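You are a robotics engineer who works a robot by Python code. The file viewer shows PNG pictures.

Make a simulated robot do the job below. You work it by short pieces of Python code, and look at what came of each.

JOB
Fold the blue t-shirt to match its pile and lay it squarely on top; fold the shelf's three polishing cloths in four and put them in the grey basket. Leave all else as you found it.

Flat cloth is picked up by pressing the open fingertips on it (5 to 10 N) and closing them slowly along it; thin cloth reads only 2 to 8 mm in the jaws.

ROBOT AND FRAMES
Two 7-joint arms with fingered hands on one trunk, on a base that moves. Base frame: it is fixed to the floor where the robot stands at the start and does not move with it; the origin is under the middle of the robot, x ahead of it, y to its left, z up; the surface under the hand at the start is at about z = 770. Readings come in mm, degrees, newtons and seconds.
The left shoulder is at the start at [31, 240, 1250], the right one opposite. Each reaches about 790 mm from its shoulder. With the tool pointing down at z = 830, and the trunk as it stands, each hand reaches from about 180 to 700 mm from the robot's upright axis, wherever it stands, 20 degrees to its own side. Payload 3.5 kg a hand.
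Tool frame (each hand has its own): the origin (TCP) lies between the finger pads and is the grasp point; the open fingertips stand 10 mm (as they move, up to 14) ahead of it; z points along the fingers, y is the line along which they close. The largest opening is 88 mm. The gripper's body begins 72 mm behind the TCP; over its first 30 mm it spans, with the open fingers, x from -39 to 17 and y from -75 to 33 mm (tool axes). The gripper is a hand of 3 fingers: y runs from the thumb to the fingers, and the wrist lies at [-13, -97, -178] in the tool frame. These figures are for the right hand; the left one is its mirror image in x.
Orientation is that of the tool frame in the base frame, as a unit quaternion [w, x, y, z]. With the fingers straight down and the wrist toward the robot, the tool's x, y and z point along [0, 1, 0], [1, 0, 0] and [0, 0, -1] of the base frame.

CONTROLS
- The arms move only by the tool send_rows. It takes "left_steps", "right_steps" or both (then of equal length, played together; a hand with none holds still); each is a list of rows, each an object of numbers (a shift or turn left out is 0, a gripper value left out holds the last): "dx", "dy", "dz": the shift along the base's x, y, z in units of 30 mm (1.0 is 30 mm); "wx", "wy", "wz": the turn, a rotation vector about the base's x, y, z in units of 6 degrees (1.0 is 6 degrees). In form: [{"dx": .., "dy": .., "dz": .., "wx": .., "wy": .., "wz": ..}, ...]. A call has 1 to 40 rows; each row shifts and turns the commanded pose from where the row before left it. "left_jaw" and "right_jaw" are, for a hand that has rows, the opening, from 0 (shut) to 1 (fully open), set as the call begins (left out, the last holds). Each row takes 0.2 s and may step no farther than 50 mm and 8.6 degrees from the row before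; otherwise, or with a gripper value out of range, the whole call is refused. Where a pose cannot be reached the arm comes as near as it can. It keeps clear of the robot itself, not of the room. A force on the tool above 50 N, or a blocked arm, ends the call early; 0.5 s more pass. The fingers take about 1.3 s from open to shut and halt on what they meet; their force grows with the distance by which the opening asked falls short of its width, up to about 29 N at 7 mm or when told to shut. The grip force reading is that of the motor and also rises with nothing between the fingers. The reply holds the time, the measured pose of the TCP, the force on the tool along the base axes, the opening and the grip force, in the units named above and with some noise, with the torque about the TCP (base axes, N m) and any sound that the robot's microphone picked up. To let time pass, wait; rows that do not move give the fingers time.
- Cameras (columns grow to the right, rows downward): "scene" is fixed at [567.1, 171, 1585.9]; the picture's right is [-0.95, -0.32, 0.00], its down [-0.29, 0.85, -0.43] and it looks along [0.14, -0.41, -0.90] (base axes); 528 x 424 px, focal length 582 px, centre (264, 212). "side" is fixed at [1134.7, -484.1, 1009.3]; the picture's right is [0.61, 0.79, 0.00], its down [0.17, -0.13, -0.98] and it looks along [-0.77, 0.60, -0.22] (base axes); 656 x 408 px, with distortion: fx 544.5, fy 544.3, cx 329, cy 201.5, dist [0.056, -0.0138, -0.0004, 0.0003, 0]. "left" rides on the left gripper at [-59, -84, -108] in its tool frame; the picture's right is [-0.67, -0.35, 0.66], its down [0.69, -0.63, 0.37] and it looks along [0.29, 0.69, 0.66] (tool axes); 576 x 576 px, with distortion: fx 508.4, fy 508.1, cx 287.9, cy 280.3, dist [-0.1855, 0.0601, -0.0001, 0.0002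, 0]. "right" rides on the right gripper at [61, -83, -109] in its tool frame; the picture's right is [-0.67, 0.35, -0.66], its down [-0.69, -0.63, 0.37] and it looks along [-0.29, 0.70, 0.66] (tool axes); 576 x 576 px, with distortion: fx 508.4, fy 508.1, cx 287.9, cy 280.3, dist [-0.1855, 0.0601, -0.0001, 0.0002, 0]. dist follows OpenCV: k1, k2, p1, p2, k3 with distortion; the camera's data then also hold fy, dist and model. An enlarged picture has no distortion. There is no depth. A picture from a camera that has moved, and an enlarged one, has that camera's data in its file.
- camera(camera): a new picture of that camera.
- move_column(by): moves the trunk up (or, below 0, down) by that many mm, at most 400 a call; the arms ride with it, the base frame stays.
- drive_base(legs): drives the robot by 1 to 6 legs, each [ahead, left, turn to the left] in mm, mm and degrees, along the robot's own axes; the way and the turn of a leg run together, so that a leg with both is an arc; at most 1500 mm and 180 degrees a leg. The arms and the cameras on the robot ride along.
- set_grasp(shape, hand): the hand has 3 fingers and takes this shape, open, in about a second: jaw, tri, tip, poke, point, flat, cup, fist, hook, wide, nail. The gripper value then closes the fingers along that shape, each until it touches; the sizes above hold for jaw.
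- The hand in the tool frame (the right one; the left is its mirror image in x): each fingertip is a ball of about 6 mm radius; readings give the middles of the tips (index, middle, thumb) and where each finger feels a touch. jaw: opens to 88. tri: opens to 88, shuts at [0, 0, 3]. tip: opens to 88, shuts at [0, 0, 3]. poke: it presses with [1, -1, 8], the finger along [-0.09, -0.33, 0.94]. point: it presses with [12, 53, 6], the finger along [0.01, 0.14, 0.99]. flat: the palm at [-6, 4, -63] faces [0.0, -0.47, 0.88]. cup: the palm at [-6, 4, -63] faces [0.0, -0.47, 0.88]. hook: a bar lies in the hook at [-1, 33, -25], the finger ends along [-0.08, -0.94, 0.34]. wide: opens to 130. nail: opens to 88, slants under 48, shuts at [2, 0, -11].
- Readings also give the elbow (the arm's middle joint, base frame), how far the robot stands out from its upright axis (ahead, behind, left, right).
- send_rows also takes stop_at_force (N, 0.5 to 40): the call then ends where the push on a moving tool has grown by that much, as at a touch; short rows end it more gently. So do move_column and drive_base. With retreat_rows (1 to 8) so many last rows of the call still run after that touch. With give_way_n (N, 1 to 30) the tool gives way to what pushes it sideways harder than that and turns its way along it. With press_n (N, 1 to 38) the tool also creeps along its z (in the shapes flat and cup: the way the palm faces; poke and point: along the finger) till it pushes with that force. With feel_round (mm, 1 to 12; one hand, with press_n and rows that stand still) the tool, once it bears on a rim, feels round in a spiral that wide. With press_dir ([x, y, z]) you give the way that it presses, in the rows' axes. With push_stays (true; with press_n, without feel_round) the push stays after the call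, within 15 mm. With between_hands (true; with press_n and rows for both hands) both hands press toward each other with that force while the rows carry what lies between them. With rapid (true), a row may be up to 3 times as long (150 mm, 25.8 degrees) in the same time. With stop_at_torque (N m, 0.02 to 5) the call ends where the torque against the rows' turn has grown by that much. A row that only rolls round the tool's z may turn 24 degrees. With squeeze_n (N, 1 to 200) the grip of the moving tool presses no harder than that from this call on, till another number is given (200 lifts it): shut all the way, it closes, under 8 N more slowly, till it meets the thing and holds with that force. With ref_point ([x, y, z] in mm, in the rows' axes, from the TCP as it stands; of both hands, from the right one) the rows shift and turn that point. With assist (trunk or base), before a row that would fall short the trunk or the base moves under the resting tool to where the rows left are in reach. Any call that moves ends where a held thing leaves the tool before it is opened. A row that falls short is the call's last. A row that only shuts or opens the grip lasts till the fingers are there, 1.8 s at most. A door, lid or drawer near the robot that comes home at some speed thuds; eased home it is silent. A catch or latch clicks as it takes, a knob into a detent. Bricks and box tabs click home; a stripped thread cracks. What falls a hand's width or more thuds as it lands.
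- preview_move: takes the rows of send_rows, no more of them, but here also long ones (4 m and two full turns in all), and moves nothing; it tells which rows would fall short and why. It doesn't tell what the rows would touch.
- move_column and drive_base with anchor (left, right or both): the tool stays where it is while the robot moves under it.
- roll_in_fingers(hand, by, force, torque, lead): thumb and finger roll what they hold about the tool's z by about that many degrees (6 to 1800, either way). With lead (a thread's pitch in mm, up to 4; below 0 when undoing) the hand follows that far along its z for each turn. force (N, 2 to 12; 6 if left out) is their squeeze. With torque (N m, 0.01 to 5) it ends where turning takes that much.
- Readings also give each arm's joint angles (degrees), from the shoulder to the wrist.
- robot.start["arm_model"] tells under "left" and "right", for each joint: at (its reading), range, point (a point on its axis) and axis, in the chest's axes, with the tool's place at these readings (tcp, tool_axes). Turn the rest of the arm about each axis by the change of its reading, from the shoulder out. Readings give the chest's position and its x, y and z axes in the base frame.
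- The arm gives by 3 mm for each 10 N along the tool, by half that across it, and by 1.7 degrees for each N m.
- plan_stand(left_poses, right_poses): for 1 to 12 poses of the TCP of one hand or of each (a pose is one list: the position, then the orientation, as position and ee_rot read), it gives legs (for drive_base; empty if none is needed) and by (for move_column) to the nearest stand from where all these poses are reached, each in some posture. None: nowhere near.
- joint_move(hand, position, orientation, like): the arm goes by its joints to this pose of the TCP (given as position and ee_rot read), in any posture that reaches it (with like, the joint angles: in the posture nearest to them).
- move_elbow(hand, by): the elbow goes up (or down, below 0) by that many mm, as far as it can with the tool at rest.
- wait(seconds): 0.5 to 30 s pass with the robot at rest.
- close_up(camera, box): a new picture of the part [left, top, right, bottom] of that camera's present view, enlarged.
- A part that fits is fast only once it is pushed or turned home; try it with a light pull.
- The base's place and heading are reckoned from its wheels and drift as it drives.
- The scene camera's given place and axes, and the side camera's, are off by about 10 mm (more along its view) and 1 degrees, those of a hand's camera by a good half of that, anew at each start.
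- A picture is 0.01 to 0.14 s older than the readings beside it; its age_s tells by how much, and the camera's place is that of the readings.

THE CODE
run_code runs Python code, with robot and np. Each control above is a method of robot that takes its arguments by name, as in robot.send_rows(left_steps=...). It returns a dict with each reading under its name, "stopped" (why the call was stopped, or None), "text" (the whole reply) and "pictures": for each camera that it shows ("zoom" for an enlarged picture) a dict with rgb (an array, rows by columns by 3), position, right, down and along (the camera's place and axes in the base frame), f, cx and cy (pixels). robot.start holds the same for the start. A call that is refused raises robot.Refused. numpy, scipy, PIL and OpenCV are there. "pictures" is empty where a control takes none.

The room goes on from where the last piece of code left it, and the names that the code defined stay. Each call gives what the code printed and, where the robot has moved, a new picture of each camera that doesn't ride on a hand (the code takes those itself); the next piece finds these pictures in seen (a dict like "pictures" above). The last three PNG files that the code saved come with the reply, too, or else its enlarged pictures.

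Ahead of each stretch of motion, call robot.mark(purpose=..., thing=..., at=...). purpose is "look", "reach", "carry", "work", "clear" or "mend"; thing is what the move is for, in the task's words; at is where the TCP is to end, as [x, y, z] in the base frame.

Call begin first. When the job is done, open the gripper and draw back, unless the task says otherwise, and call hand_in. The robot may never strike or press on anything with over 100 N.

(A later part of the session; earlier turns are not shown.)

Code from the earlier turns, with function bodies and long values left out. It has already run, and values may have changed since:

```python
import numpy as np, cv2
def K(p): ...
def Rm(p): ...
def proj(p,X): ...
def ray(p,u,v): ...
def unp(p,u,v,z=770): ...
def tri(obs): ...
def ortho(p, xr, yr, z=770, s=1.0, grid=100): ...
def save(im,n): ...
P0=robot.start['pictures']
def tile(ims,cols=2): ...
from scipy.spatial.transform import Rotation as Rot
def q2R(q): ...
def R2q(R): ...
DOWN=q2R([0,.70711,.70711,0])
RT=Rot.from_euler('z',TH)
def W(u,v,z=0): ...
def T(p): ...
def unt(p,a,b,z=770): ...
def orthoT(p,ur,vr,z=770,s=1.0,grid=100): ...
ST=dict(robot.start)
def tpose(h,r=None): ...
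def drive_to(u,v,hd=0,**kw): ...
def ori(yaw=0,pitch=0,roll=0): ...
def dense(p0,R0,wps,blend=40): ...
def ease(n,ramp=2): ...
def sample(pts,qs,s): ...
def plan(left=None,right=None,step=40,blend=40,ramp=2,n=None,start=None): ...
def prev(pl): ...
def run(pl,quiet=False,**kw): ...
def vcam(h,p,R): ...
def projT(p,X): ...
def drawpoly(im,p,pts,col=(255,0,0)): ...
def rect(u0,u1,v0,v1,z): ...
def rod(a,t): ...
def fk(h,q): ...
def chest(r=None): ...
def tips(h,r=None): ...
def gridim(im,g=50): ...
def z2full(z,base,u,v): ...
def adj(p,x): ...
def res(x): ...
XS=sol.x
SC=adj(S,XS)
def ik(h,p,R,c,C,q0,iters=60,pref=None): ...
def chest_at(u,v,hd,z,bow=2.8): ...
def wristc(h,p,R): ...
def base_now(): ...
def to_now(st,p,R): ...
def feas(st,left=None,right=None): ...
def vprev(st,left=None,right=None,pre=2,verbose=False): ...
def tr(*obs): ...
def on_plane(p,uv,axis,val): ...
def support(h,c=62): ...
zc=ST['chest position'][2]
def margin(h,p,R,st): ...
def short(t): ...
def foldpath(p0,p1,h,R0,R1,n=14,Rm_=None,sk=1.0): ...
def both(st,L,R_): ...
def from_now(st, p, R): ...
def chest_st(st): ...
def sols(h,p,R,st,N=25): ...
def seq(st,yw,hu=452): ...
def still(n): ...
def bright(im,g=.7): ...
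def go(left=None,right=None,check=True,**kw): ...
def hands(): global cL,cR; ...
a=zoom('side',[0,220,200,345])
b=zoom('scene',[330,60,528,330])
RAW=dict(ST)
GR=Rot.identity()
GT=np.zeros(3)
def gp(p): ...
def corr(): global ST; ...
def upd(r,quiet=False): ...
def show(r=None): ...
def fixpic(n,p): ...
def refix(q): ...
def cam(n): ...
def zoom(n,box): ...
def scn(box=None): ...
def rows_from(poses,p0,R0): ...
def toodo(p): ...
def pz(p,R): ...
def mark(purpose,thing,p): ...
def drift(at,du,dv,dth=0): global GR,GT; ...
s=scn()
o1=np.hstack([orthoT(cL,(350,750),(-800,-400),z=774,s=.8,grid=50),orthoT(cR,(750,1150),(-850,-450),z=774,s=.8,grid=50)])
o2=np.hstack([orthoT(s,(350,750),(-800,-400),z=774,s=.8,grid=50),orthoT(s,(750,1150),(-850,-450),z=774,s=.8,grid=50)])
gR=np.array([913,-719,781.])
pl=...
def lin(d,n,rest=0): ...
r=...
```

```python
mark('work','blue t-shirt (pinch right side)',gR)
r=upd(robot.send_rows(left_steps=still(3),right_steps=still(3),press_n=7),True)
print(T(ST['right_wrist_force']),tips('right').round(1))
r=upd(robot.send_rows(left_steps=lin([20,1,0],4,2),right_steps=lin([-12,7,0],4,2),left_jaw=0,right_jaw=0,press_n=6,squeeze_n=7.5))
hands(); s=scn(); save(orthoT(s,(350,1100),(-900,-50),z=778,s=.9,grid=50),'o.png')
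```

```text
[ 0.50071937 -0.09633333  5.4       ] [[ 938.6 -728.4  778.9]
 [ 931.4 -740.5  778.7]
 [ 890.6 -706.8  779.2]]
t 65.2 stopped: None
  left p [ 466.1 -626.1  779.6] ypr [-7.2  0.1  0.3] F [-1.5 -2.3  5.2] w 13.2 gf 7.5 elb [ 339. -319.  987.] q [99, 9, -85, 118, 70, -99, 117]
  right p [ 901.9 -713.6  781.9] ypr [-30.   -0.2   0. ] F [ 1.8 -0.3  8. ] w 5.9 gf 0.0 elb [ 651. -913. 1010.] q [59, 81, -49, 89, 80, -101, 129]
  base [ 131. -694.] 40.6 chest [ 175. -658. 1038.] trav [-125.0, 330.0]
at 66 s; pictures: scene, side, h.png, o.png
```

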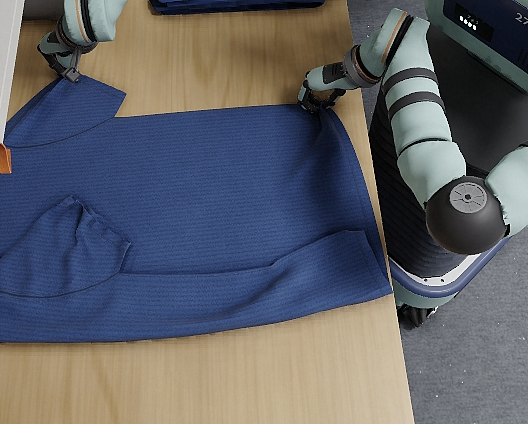

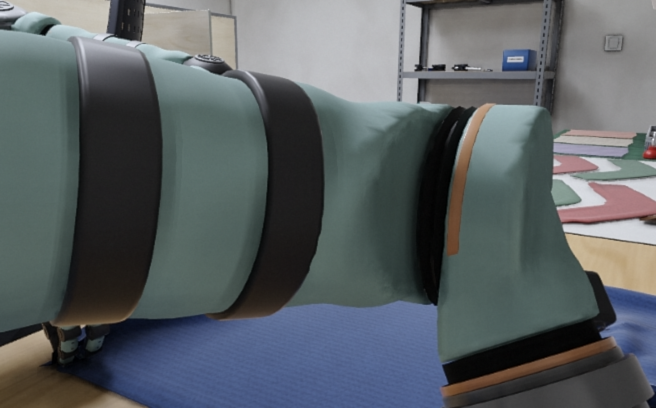

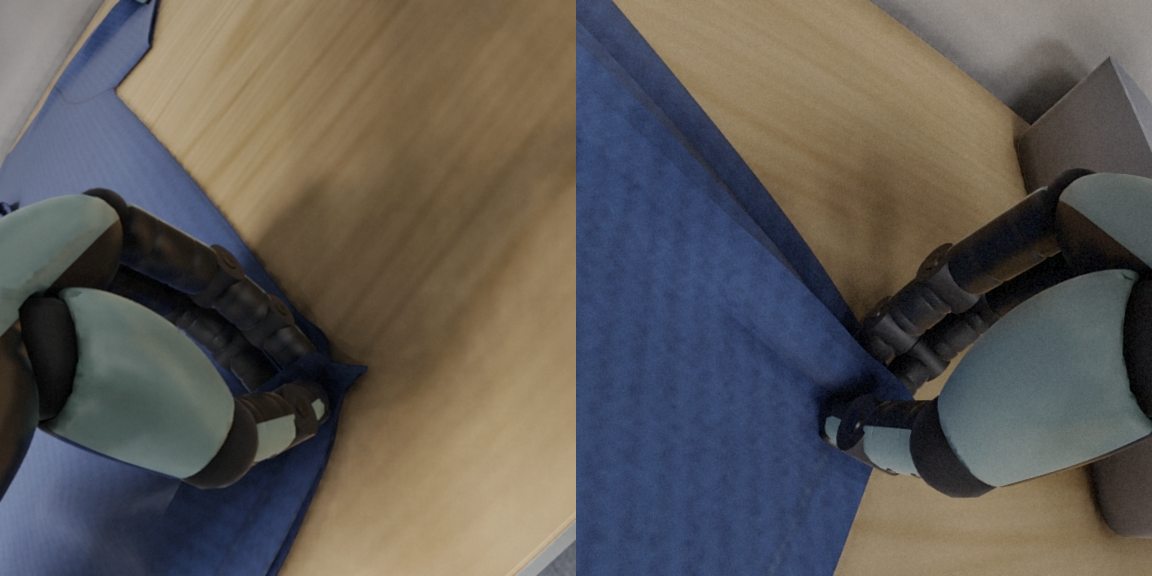

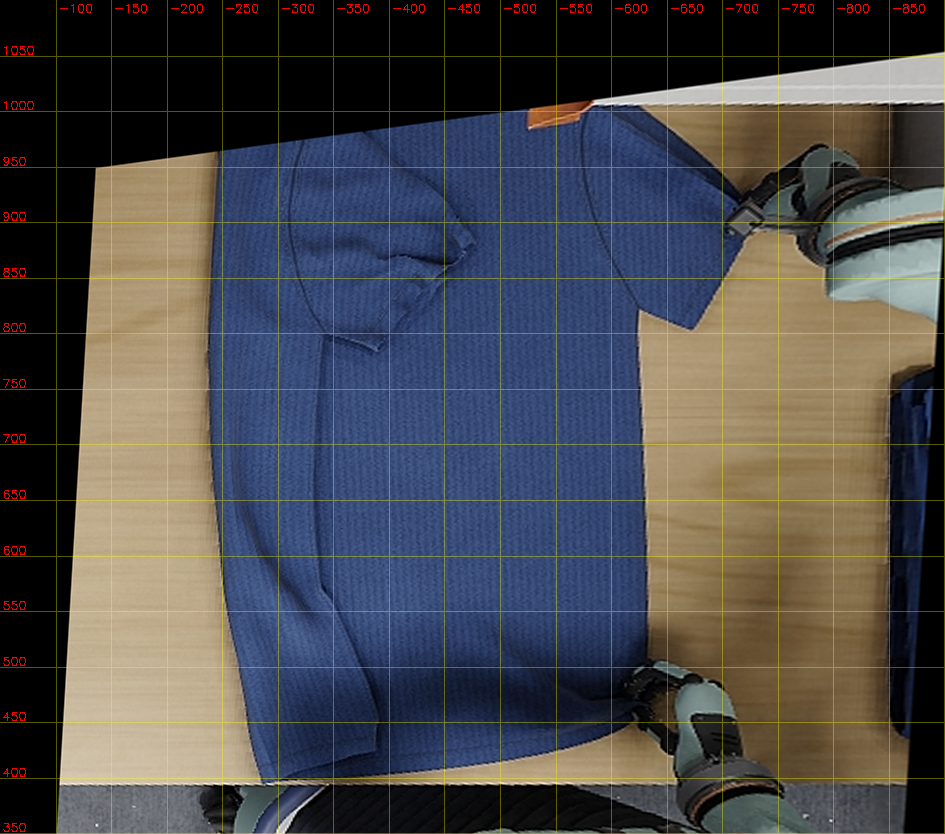

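```python
pL,RL=tpose('left'); pR,RR=tpose('right')
FR=foldpath(pR,[918,-400,812],128,RR,ori(28,-24,-16),Rm_=ori(-9,-32),n=18)
FL=foldpath(pL,[466,-505,812],42,RL,ori(0,0,-62),n=18)
print(margin('right',*FR[-1],base_now()))
mark('work','blue t-shirt (fold right side in)',FR[-1][0])
r=go(FL,FR,left_jaw=0,right_jaw=0,squeeze_n=25)
if r:
    hands(); s=scn(); save(orthoT(s,(350,1100),(-900,-50),z=778,s=.9,grid=50),'o.png')
```

```text
36.71533448221726
t 70.4 stopped: None
  left p [ 466.3 -504.1  809.7] ypr [ -0.1   0.4 -62.2] F [-0.   1.   0.2] w 4.3 gf 25.1 elb [ 132. -179.  901.] q [64, 47, -66, 118, 91, -27, 55]
  right p [ 917.7 -398.4  809.8] ypr [ 27.9 -23.8 -15.9] F [-0.1  0.7  2.1] w 0.0 gf 24.8 elb [ 655. -708.  977.] q [84, 45, -66, 62, 37, -72, 87]
  base [ 131. -694.] 40.6 chest [ 176. -656. 1039.] trav [-125.0, 330.0]
at 71 s; pictures: scene, side, h.png, o.png
```

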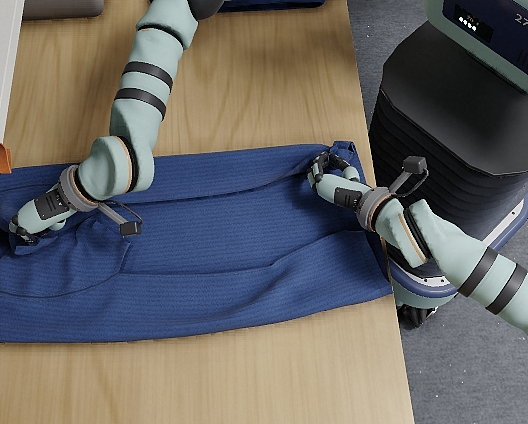

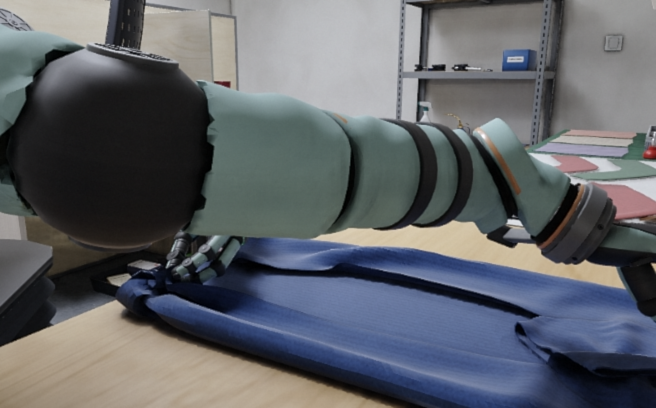

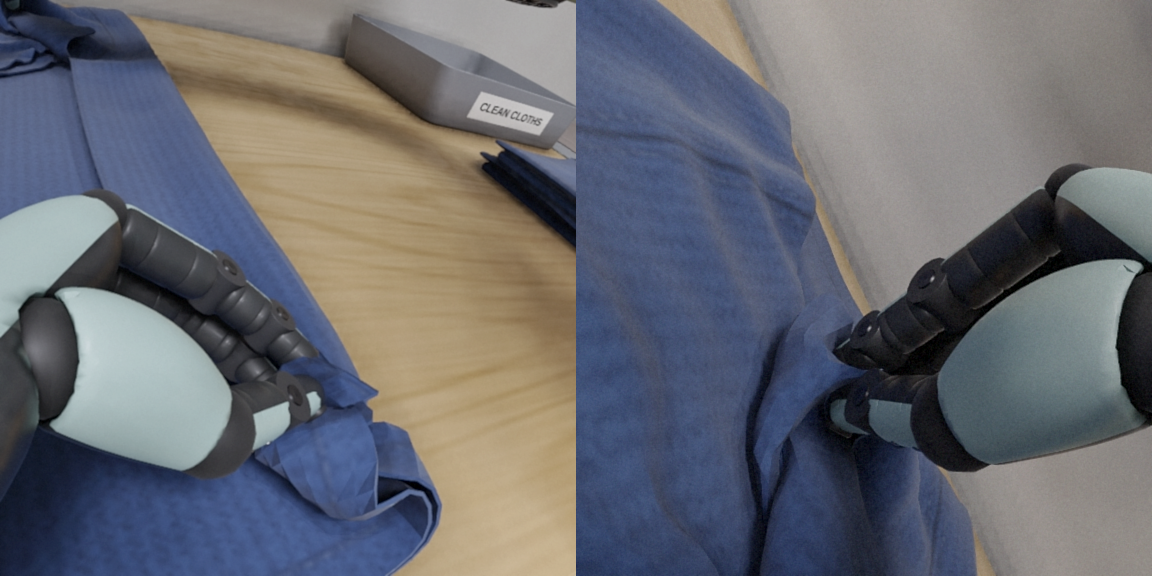

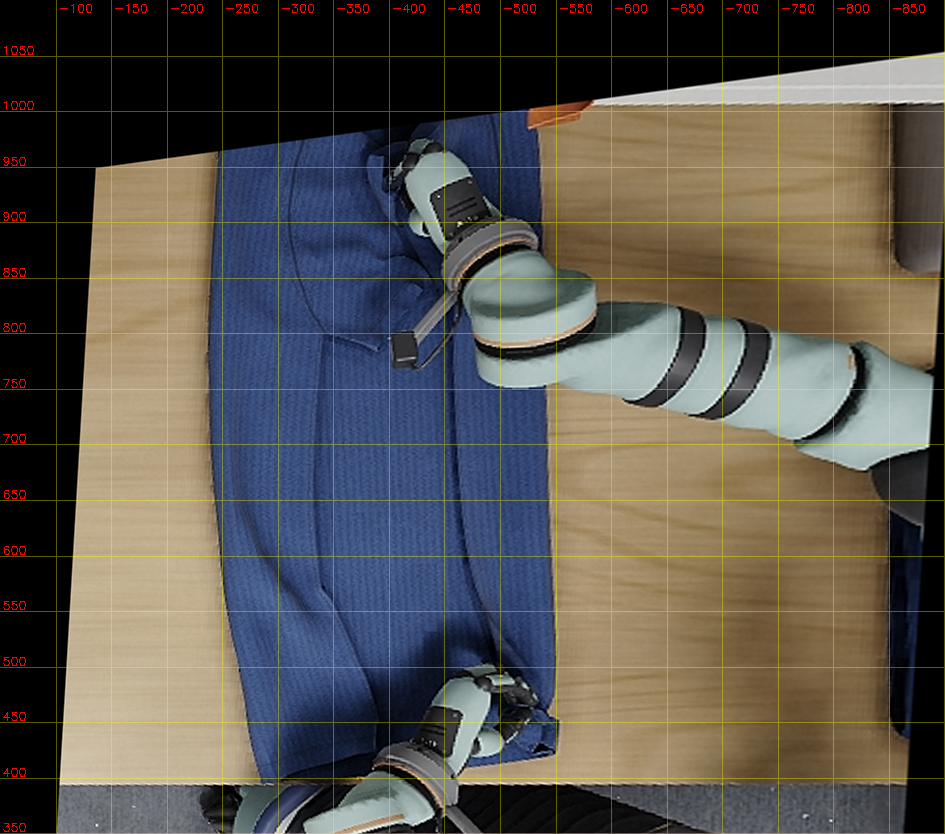

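```python
pl=plan(left=[([464,-468,807],ori(0,0,-66))],right=[([919,-376,808],ori(28,-24,-17))],step=12)
r=prev(pl)
if 'every row' in r['text']:
    mark('work','blue t-shirt (fold right side in)',[919,-376,808])
    run(pl,quiet=True)
    s=scn(); o1=orthoT(s,(350,1100),(-700,-150),z=782,s=.9,grid=50)
    R_=[([919,-373,808],ori(28,-24,-17)),([918,-368,807],ori(28,-24,-16)),([917,-361,807],ori(28,-25,-15)),([915,-353,809],ori(28,-26,-12)),([911,-345,815],ori(28,-27,-9)),([903,-342,826],ori(28,-27,-6)),([893,-348,838],ori(30,-24,-3)),([886,-362,846],ori(32,-19,0)),([884,-376,848],ori(33,-14,2))]
    L_=[([464,-465,807],ori(0,0,-66)),([464,-460,806],ori(0,0,-66)),([463,-452,805],ori(0,0,-65)),([463,-442,805],ori(0,0,-63)),([463,-430,808],ori(0,0,-60)),([463,-422,820],ori(0,0,-54)),([462,-424,835],ori(0,0,-47)),([460,-436,846],ori(0,0,-40)),([458,-450,850],ori(0,0,-33))]
    mark('clear','blue t-shirt',R_[-1][0])
    r=go(L_,R_,left_jaw=0.4,right_jaw=0.55)
    hands(); s=scn(); save(np.hstack([o1,orthoT(s,(350,1100),(-700,-150),z=782,s=.9,grid=50)]),'o.png')
```

```text
6 rows: every row is in reach
left fingertips at the last pose, as now bent (base frame): [[609.0, -249.0, 810.0], [606.0, -245.0, 797.0], [595.0, -251.0, 807.0]]
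right fingertips at the last pose, as now bent (base frame): [[982.0, 19.0, 804.0], [992.0, 9.0, 808.0], [980.0, 9.0, 802.0]]
t 77.7 stopped: None
  left p [ 458.5 -450.1  850.4] ypr [  0.1   0.1 -33.1] F [ 2.7 -0.6  0.8] w 35.4 gf 0.0 elb [ 147. -151. 1002.] q [84, 56, -68, 128, 81, -50, 79]
  right p [ 884.4 -376.2  848. ] ypr [ 32.7 -14.4   1.8] F [-1.9  0.8  1.2] w 49.4 gf 0.1 elb [ 667. -735. 1006.] q [86, 52, -62, 68, 60, -61, 72]
  base [ 131. -694.] 40.6 chest [ 176. -656. 1038.] trav [-125.0, 330.0]
at 78 s; pictures: scene, side, h.png, o.png
```

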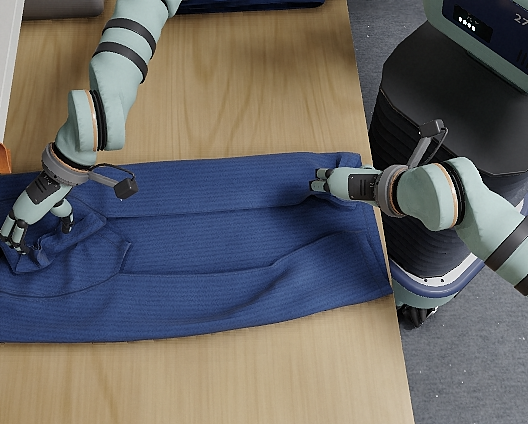

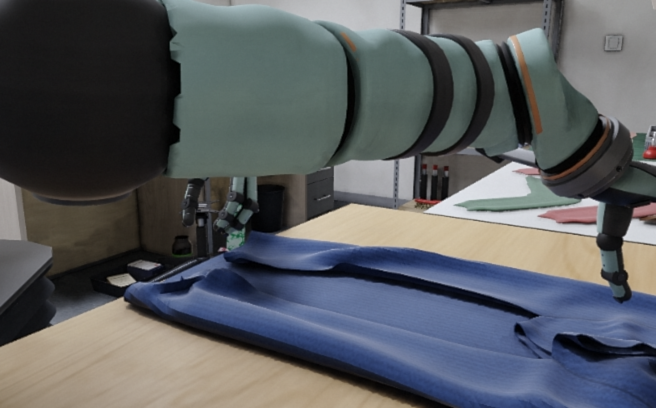

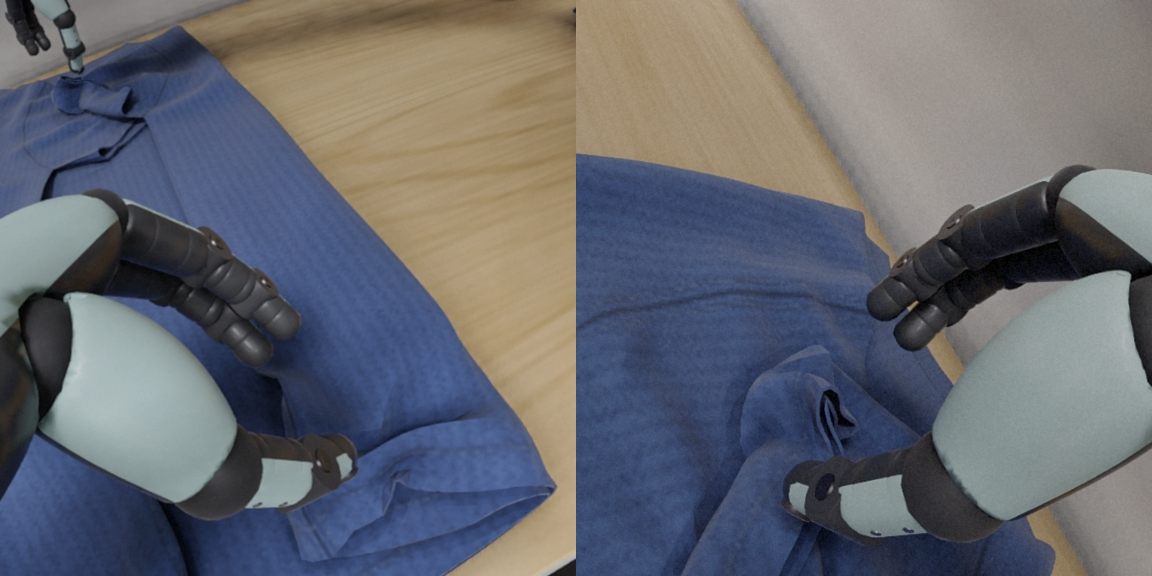

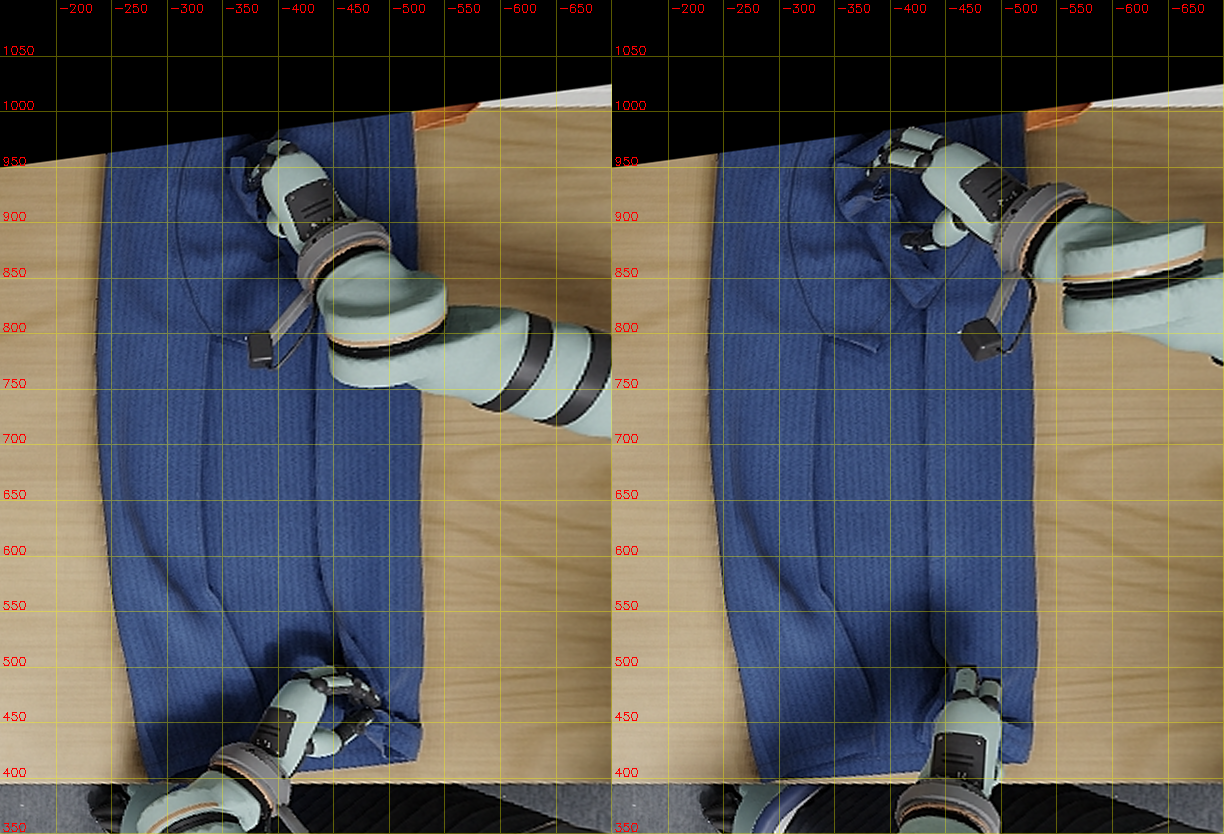

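```python
a=scn([0,180,130,284]); b=zoom('left',[30,50,170,190]); c=zoom('side',[500,290,656,388]); d=zoom('right',[100,320,356,576])
save(tile([gridim(bright(x['rgb'])) for x in (a,b,c,d)]),'z.png')
```

```text
at 78 s; pictures: z.png
```

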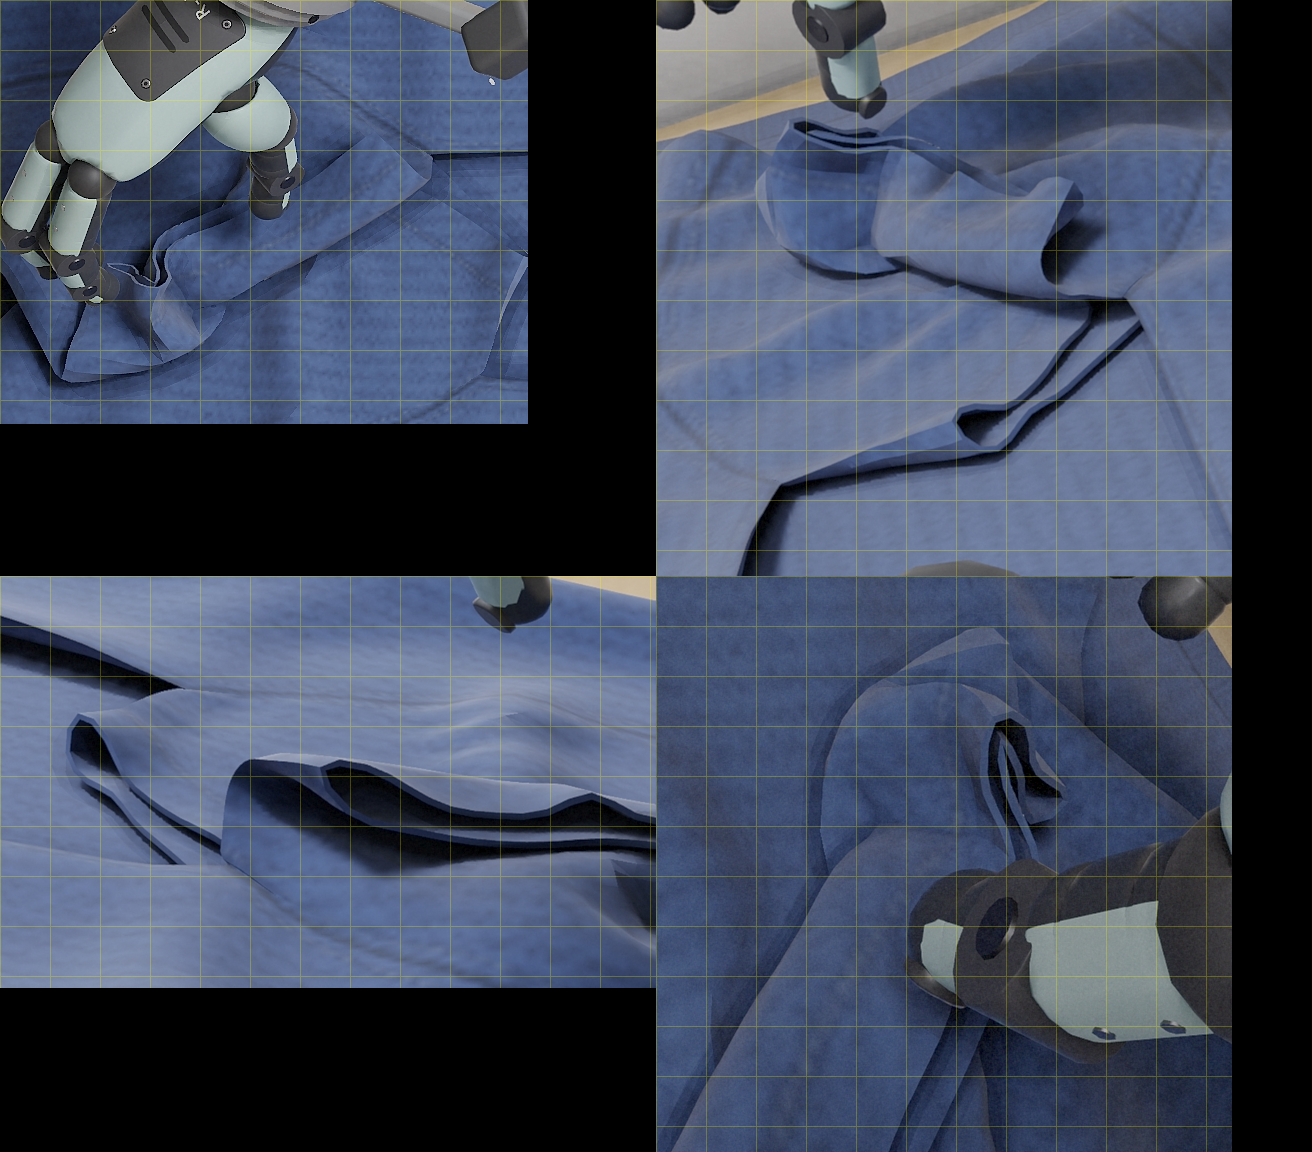

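```python
print('pleat top',tr((a,160,286),(d,345,146),(b,137,122)))
print('sleeve top corner',tr((a,106,264),(d,406,221)))
print('far bend',tr((a,64,380),(d,335,53)))
print('lower corner',tr((a,372,134),(b,408,180)))
print('pit',tr((a,432,157),(b,473,299)))
print(unt(cR,287,211,782).round(0),unt(cR,0,153,780).round(0),unt(cL,180,26,782).round(0))
```

```text
pleat top (array([ 906.9, -368.1,  816.3]), array([0.6, 2.8, 3.1]))
sleeve top corner (array([ 936.3, -387. ,  796.8]), array([0.1, 0.1]))
far bend (array([ 950.4, -346.3,  789. ]), array([1.3, 1.3]))
lower corner (array([ 837.7, -427. ,  807. ]), array([2., 2.]))
pit (array([ 822.3, -429.8,  780.6]), array([1.2, 1.2]))
[1081. -257.  782.] [ 874. -235.  780.] [1053. -508.  782.]
at 78 s; pictures: none, as the robot has not moved
```

```python
Rs=[([891,-418,835],ori(30,-5,4)),([891,-430,815],ori(28,0,6)),([890,-428,799],ori(28,0,6))]
p1=plan(right=Rs,step=30,blend=10)
Re=[([872,-352,798],ori(28,0,6)),([864,-330,806],ori(28,-4,5)),([820,-345,850],ori(26,-15,0)),([720,-440,880],ori(25,-10,0))]
p2a=plan(right=Re,step=17,blend=15,start={'right':(np.array(Rs[-1][0],float),Rs[-1][1])})
# slow over the cloth, quicker afterwards
pts,qs=dense(np.array(Rs[-1][0],float),Rs[-1][1],Re,15); n=len(pts)-1
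sv=np.r_[6,16,np.arange(30,125,15)]; sv=np.r_[sv,np.linspace(sv[-1],n,7)[1:]]; 
pa={'right_steps':p1['right_steps']+rows_from(sample(pts,qs,sv/n),np.array(Rs[-1][0],float),Rs[-1][1])}
r=prev(pa)
if 'every row' in r['text']:
    mark('work','blue t-shirt (smooth right cuff)',Re[0][0])
    run(pa,right_jaw=0.6); hands()
    s=scn(); save(orthoT(s,(350,1100),(-700,-150),z=782,s=.9,grid=50),'o.png')
SD0=P0['side']
for uv in [(45,143),(0,139),(306,117),(90,132)]: print('desk',unt(SD0,*uv,750).round(0),unt(SD0,*uv,720).round(0))
for uv in [(30,315),(125,283),(150,278),(235,255),(265,232),(306,224)]: print('floor',unt(SD0,*uv,0).round(0))
```

```text
21 rows: every row is in reach
right fingertips at the last pose, as now bent (base frame): [[841.0, -97.0, 882.0], [851.0, -107.0, 882.0], [804.0, -145.0, 872.0]]
t 82.3 stopped: None
  left p [ 458.1 -450.1  850.5] ypr [  0.    0.1 -33.3] F [ 1.2 -0.9 -0.3] w 35.4 gf 0.1 elb [ 147. -151. 1001.] q [84, 57, -68, 128, 81, -50, 79]
  right p [ 719.4 -439.9  880.4] ypr [ 25.3 -10.3   0.3] F [-1.4  1.   2.1] w 53.3 gf 0.0 elb [ 675. -788. 1045.] q [90, 65, -67, 114, 75, -103, 119]
  base [ 131. -694.] 40.6 chest [ 176. -656. 1037.] trav [-125.0, 330.0]
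desk [-1277.   508.   750.] [-1525.   668.   720.]
desk [-1575.   500.   750.] [-1857.   660.   720.]
desk [-1247.  2469.   750.] [-1492.  2856.   720.]
desk [-1544.   920.   750.] [-1823.  1128.   720.]
floor [-1385.   423.     0.]
floor [-1339.   885.     0.]
floor [-1285.   997.     0.]
floor [-1147.  1513.    -0.]
floor [-1292.  2005.     0.]
floor [-1163.  2322.     0.]
at 82 s; pictures: scene, side, h.png, o.png
```

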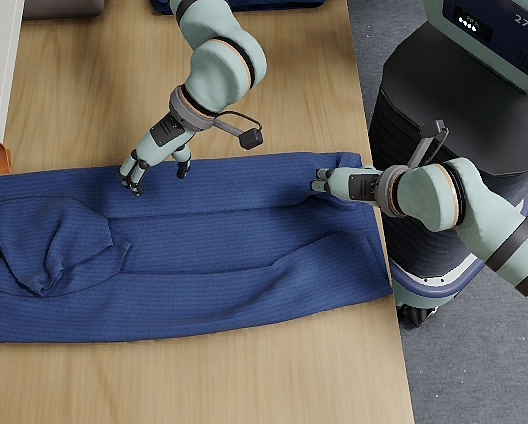

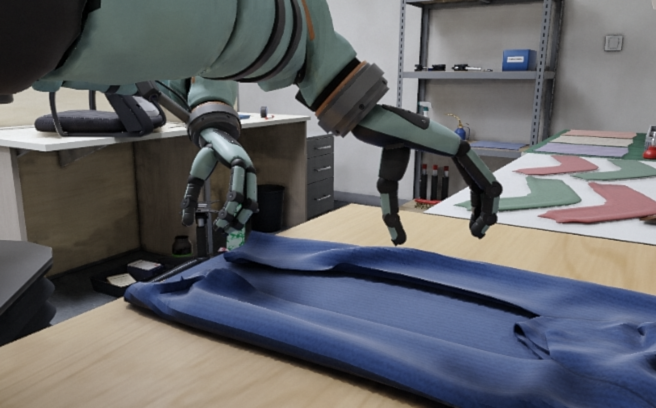

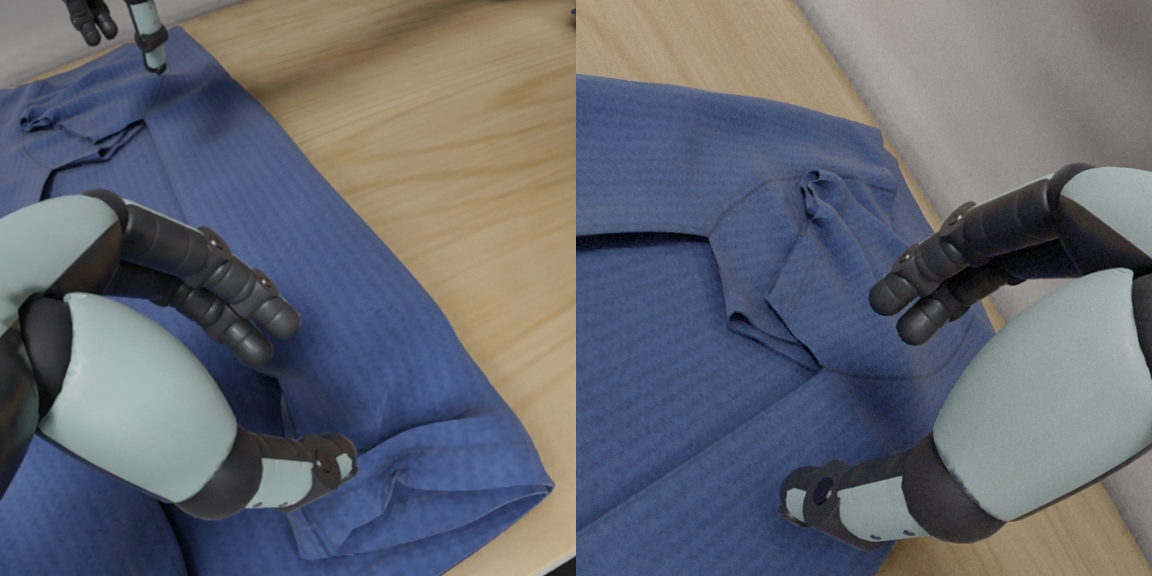

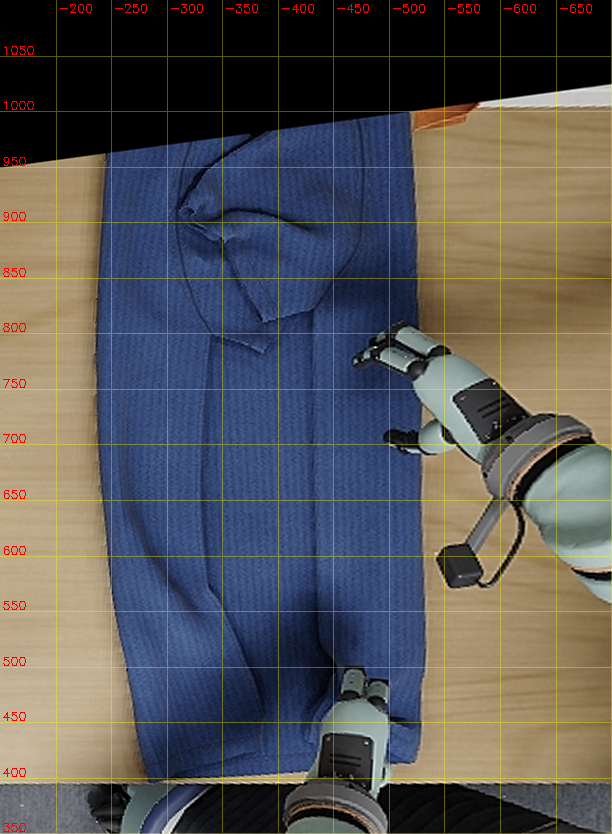

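```python
stC=(-160,-402,0,zc)
RL_=lambda p,r=18: ori(0,p,-r); RR_=lambda p,r=18: ori(0,p,r)
vL,vR=-312,-496
Lq=[([492,vL,850],ori(-18)),([492,vL,785],ori(-18)),([427,vL,785],ori(-18)),([390,vL,830],RL_(-20)),([310,vL,800],RL_(-60)),([315,vL,778],RL_(-70)),([368,vL,774],RL_(-70)),([330,vL,900],RL_(-65)),([300,vL,1120],RL_(-45)),([290,vL,1030],RL_(-45))]
Rq=[([p[0],vR,p[2]],R) for (p,_),R in zip(Lq,[ori(18)]*3+[RR_(-20),RR_(-60),RR_(-70),RR_(-70),RR_(-65),RR_(-45),RR_(-45)])]
print(vprev(stC,left=Lq,right=Rq))
pl=plan(left=[to_now(stC,*Lq[0])],right=[to_now(stC,*Rq[0])])
r=prev(pl)
if 'every row' in r['text']:
    mark('reach','blue t-shirt (hem)',Lq[0][0])
    run(pl,quiet=True,left_jaw=0.45,right_jaw=0.45)
    r=drive_to(*stC[:3])
    hands(); s=scn()
    save(np.hstack([orthoT(c,(350,1130),(-700,-150),z=778,s=.9,grid=50) for c in (cL,s,cR)]),'o.png')
```

```text
left hand would fall short: row 9, 10 (row 9: joint 4 at its end (1 is at the shoulder); short by 197.0 mm and 18.0 degrees; the last pose is in reach with the trunk moved by 150.0 mm; with assist the robot looks for a place from which the rows are in reach) right hand would fall short: row 9, 10 (row 9: joint 4 at its end (1 is at the shoulder); short by 204.0 mm and 18.0 degrees; the last pose is in reach with the trunk moved by 150.0 mm; with assist the robot looks for a place from which the rows are in reach)
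9 rows: every row is in reach
left fingertips at the last pose, as now bent (base frame): [[611.0, 52.0, 845.0], [600.0, 61.0, 845.0], [573.0, 21.0, 846.0]]
right fingertips at the last pose, as now bent (base frame): [[755.0, -12.0, 844.0], [769.0, -14.0, 844.0], [750.0, -77.0, 845.0]]
t 87.8 stopped: None
  left p [ 488.5 -312.7  847.8] ypr [-19.    0.1  -0.1] F [-0.5  1.2 -1.6] w 38.6 gf 0.0 elb [ 229.  -35. 1052.] q [98, 52, -76, 91, 83, -69, 69]
  right p [ 485.9 -497.   846.4] ypr [17.   0.7 -0.3] F [-0.   1.7  0.8] w 39.8 gf 0.1 elb [ 220. -763. 1016.] q [90, 50, -64, 91, 82, -79, 68]
  base [-165. -395.] -0.7 chest [-105. -396. 1037.] trav [-124.0, 331.0]
at 88 s; pictures: scene, side, h.png, o.png
```

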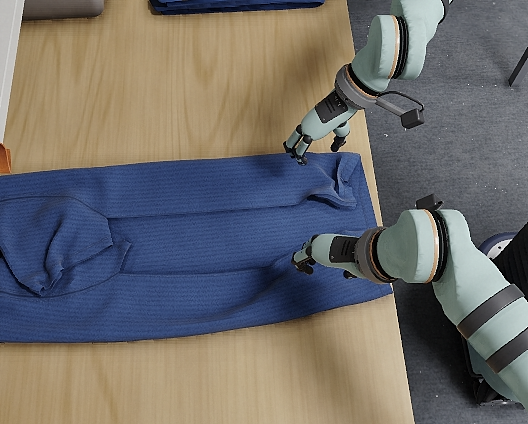

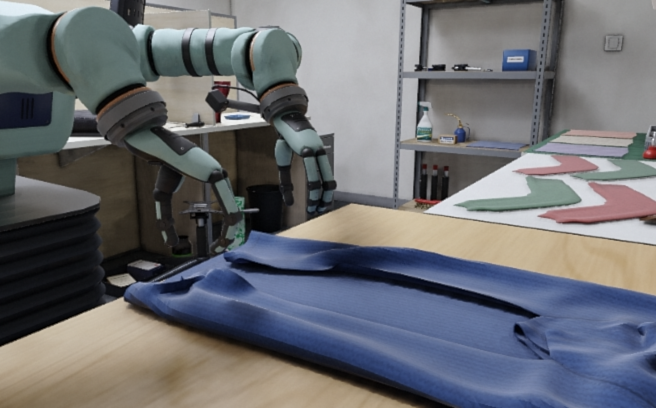

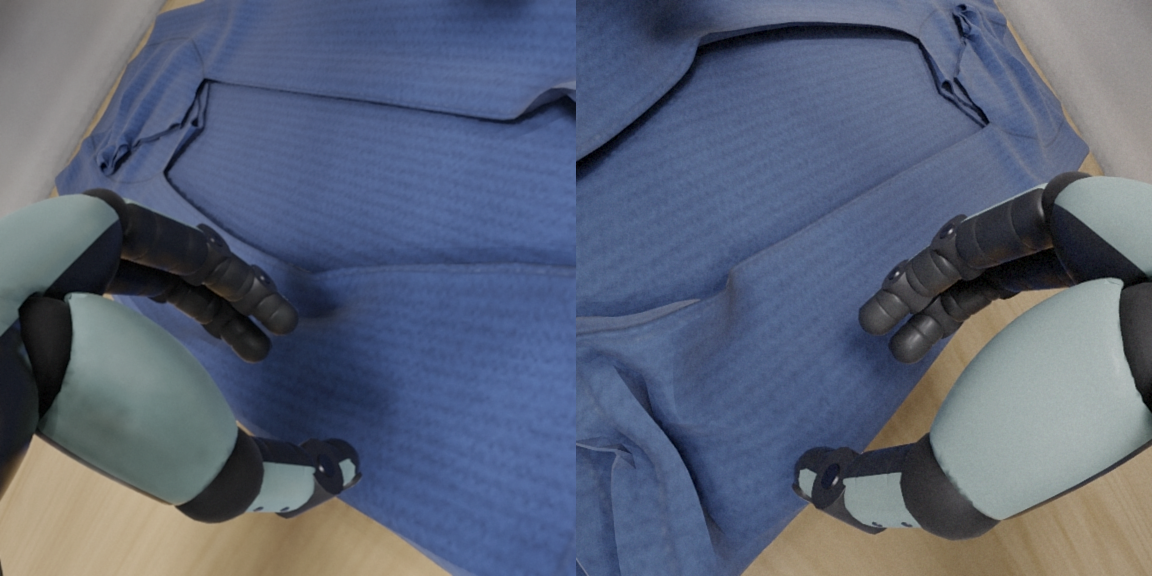

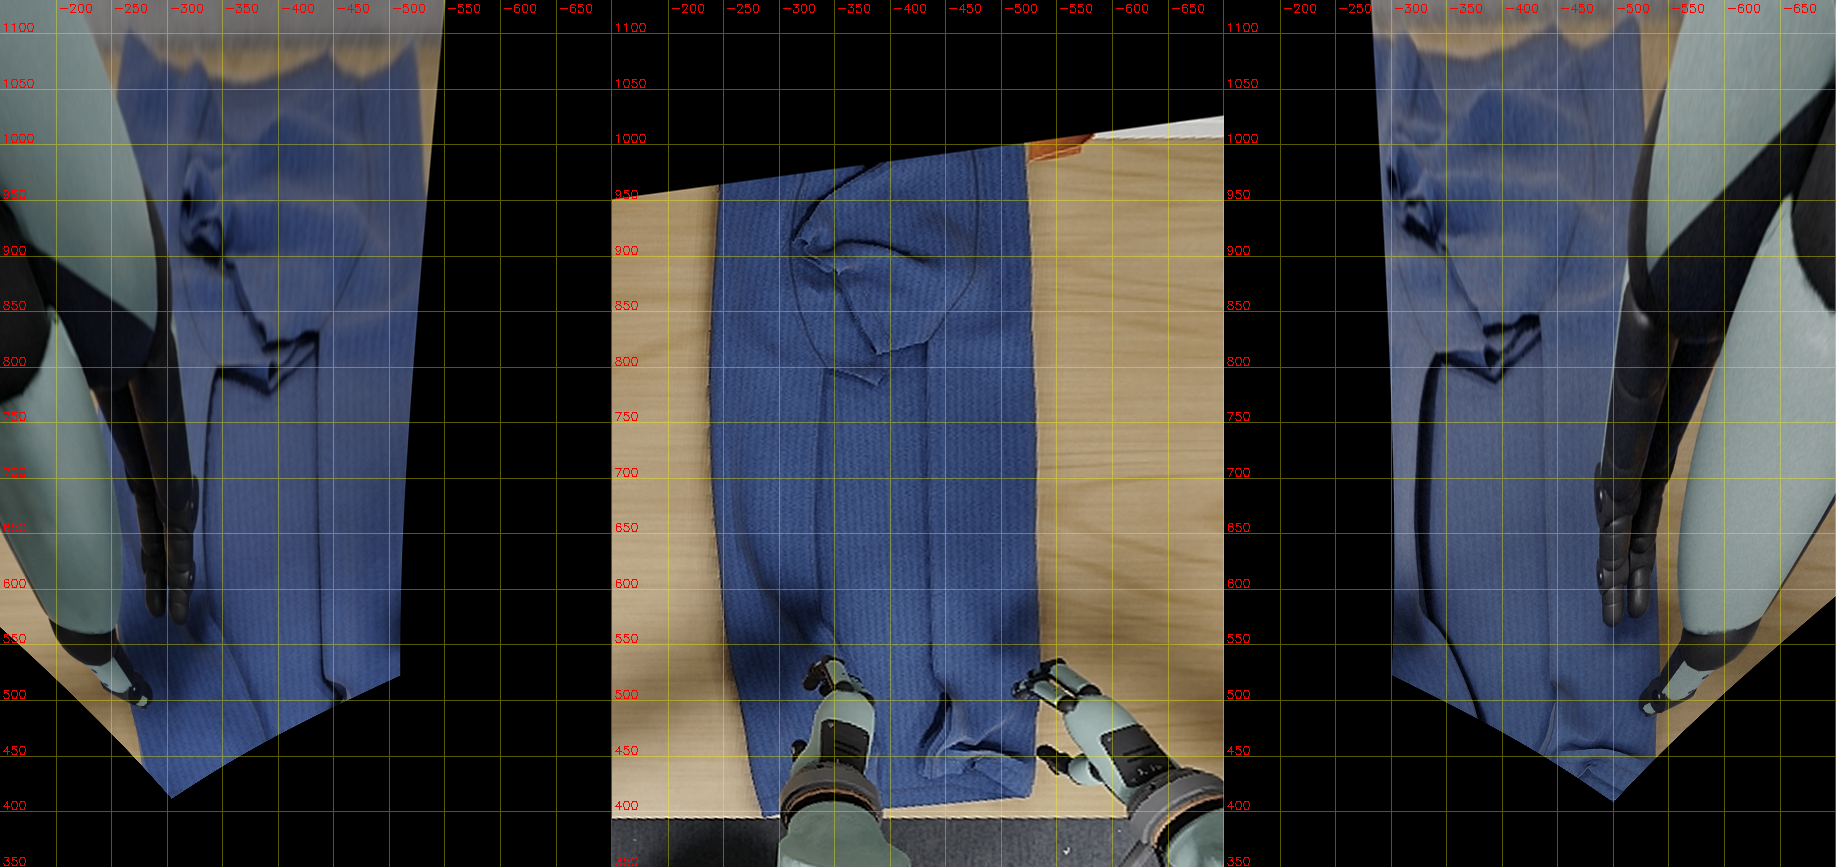

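```python
def tipcheck(hs=('left','right'),half=28):
    ims=[]
    for h in hs:
        tp=tips(h); uv=projT(SC,tp); c=np.clip(uv.mean(0),[half*1.25+8,half+8],[528-half*1.25-8,424-half-8])
        z=scn([c[0]-half*1.25-8,c[1]-half-6,c[0]+half*1.25+8,c[1]+half+6]); im=bright(z['rgb']).copy()
        for X,q in zip(tp,projT(z,tp)):
            rr=6*z['f']/np.linalg.norm(X-T(z['position'])); cv2.circle(im,(int(q[0]),int(q[1])),int(rr),(255,0,0),1)
        ims.append(im)
    save(tile(ims),'tc.png')
tipcheck()
Lq=[([492,vL,850],ori(-18)),([492,vL,785],ori(-18)),([427,vL,785],ori(-18)),([390,vL,830],RL_(-20)),([310,vL,800],RL_(-60)),([315,vL,778],RL_(-70)),([368,vL,774],RL_(-70)),([320,vL,860],RL_(-60)),([300,vL,1000],RL_(-35)),([310,vL,1120],RL_(-15)),([300,vL,1030],RL_(-15))]
Rq=[([p[0],vR,p[2]],R) for (p,_),R in zip(Lq,[ori(18)]*3+[RR_(-20),RR_(-60),RR_(-70),RR_(-70),RR_(-60),RR_(-35),RR_(-15),RR_(-15)])]
print(vprev(base_now(),left=Lq,right=Rq))
```

```text
left hand would fall short: row 9, 10, 11 (row 9: joint 4 at its end (1 is at the shoulder); short by 116.0 mm and 21.0 degrees; another posture of the arm reaches the last pose; with assist the robot looks for a place from which the rows are in reach) right hand would fall short: row 9, 10, 11 (row 9: joint 4 at its end (1 is at the shoulder); short by 116.0 mm and 21.0 degrees; another posture of the arm reaches the last pose; with assist the robot looks for a place from which the rows are in reach)
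at 88 s; pictures: scene, side, tc.png
```

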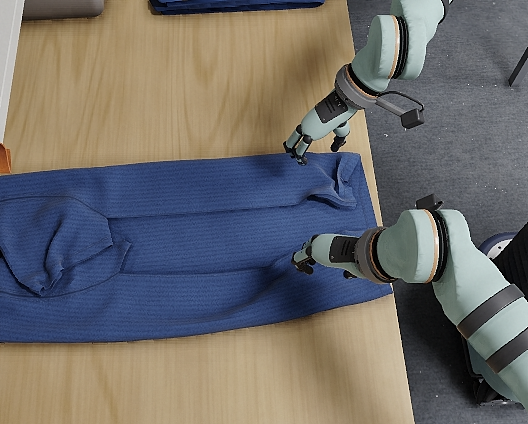

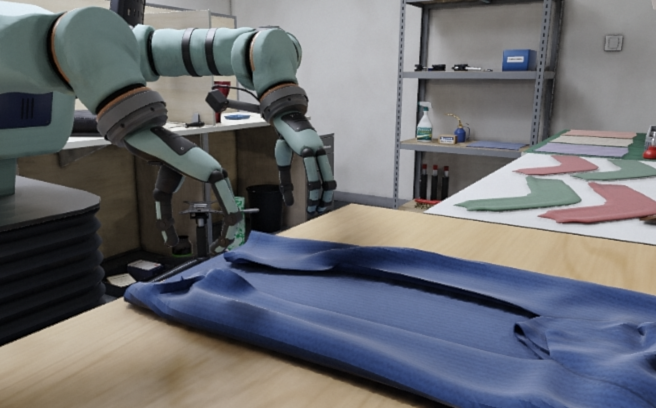

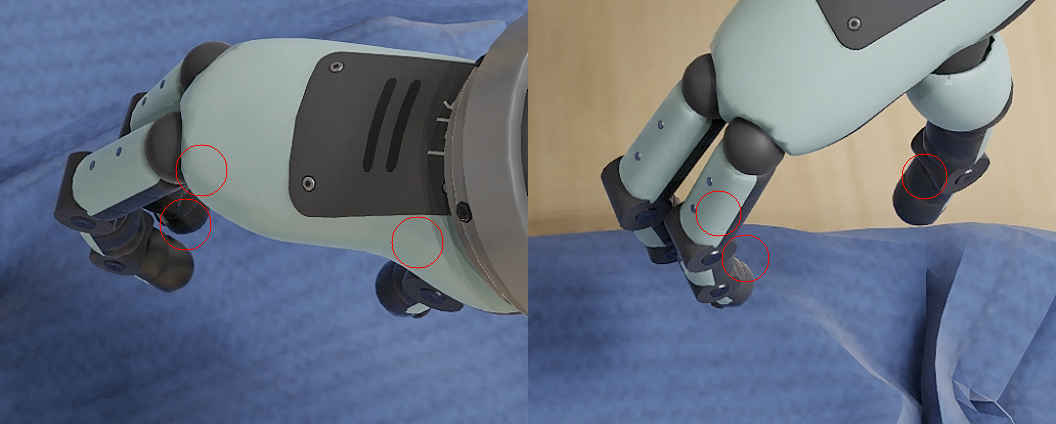

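```python
drift((490,-400),3.5,9,0)
pl=plan(left=[([487,-310,812],ori(-16)),([486,-310,792],ori(-16))],right=[([468,-483,815],ori(12)),([466,-482,793],ori(12))],step=25,blend=10)
r=prev(pl)
if 'every row' in r['text']:
    mark('reach','blue t-shirt (hem)',[486,-310,785])
    run(pl,quiet=True)
    r=upd(robot.send_rows(left_steps=still(6),right_steps=still(6),press_n=5))
    mark('work','blue t-shirt (slide hem over the edge)',[424,-310,785])
    r=upd(robot.send_rows(left_steps=lin([-62,0,0],6),right_steps=lin([-70,-2,0],6),right_jaw=0.64,press_n=4))
    hands(); s=scn(); save(orthoT(s,(280,1100),(-700,-150),z=778,s=.9,grid=50),'o.png')
```

```text
4 rows: every row is in reach
left fingertips at the last pose, as now bent (base frame): [[582.0, -104.0, 790.0], [581.0, -90.0, 790.0], [531.0, -105.0, 791.0]]
right fingertips at the last pose, as now bent (base frame): [[623.0, -251.0, 791.0], [631.0, -262.0, 791.0], [584.0, -284.0, 792.0]]
t 90.6 stopped: None
  left p [ 485.  -308.5  783.1] ypr [-15.8  -0.2  -0. ] F [-0.3 -0.1  5.9] w 39.2 gf 0.1 elb [ 235.  -33. 1015.] q [92, 48, -78, 90, 72, -67, 77]
  right p [ 464.4 -481.1  789.8] ypr [12.1  0.1 -0.1] F [-1.3  0.4  2. ] w 39.8 gf 0.0 elb [ 217. -757.  985.] q [84, 49, -66, 96, 71, -79, 81]
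  base [-162. -386.] -0.7 chest [-103. -386. 1037.] trav [-124.0, 331.0]
t 92.3 stopped: None
  left p [ 424.4 -309.1  783.3] ypr [-15.7  -0.3  -0. ] F [ 2.8 -2.1  3.9] w 39.6 gf 0.0 elb [ 224.   -9. 1017.] q [90, 53, -78, 106, 69, -74, 90]
  right p [ 394.6 -483.1  786.7] ypr [12.1 -0.1 -0.1] F [-0.2  1.5  1.5] w 55.2 gf 0.0 elb [ 201. -785.  983.] q [81, 54, -67, 114, 69, -87, 95]
  base [-162. -386.] -0.7 chest [-103. -386. 1037.] trav [-124.0, 331.0]
at 93 s; pictures: scene, side, h.png, o.png
```

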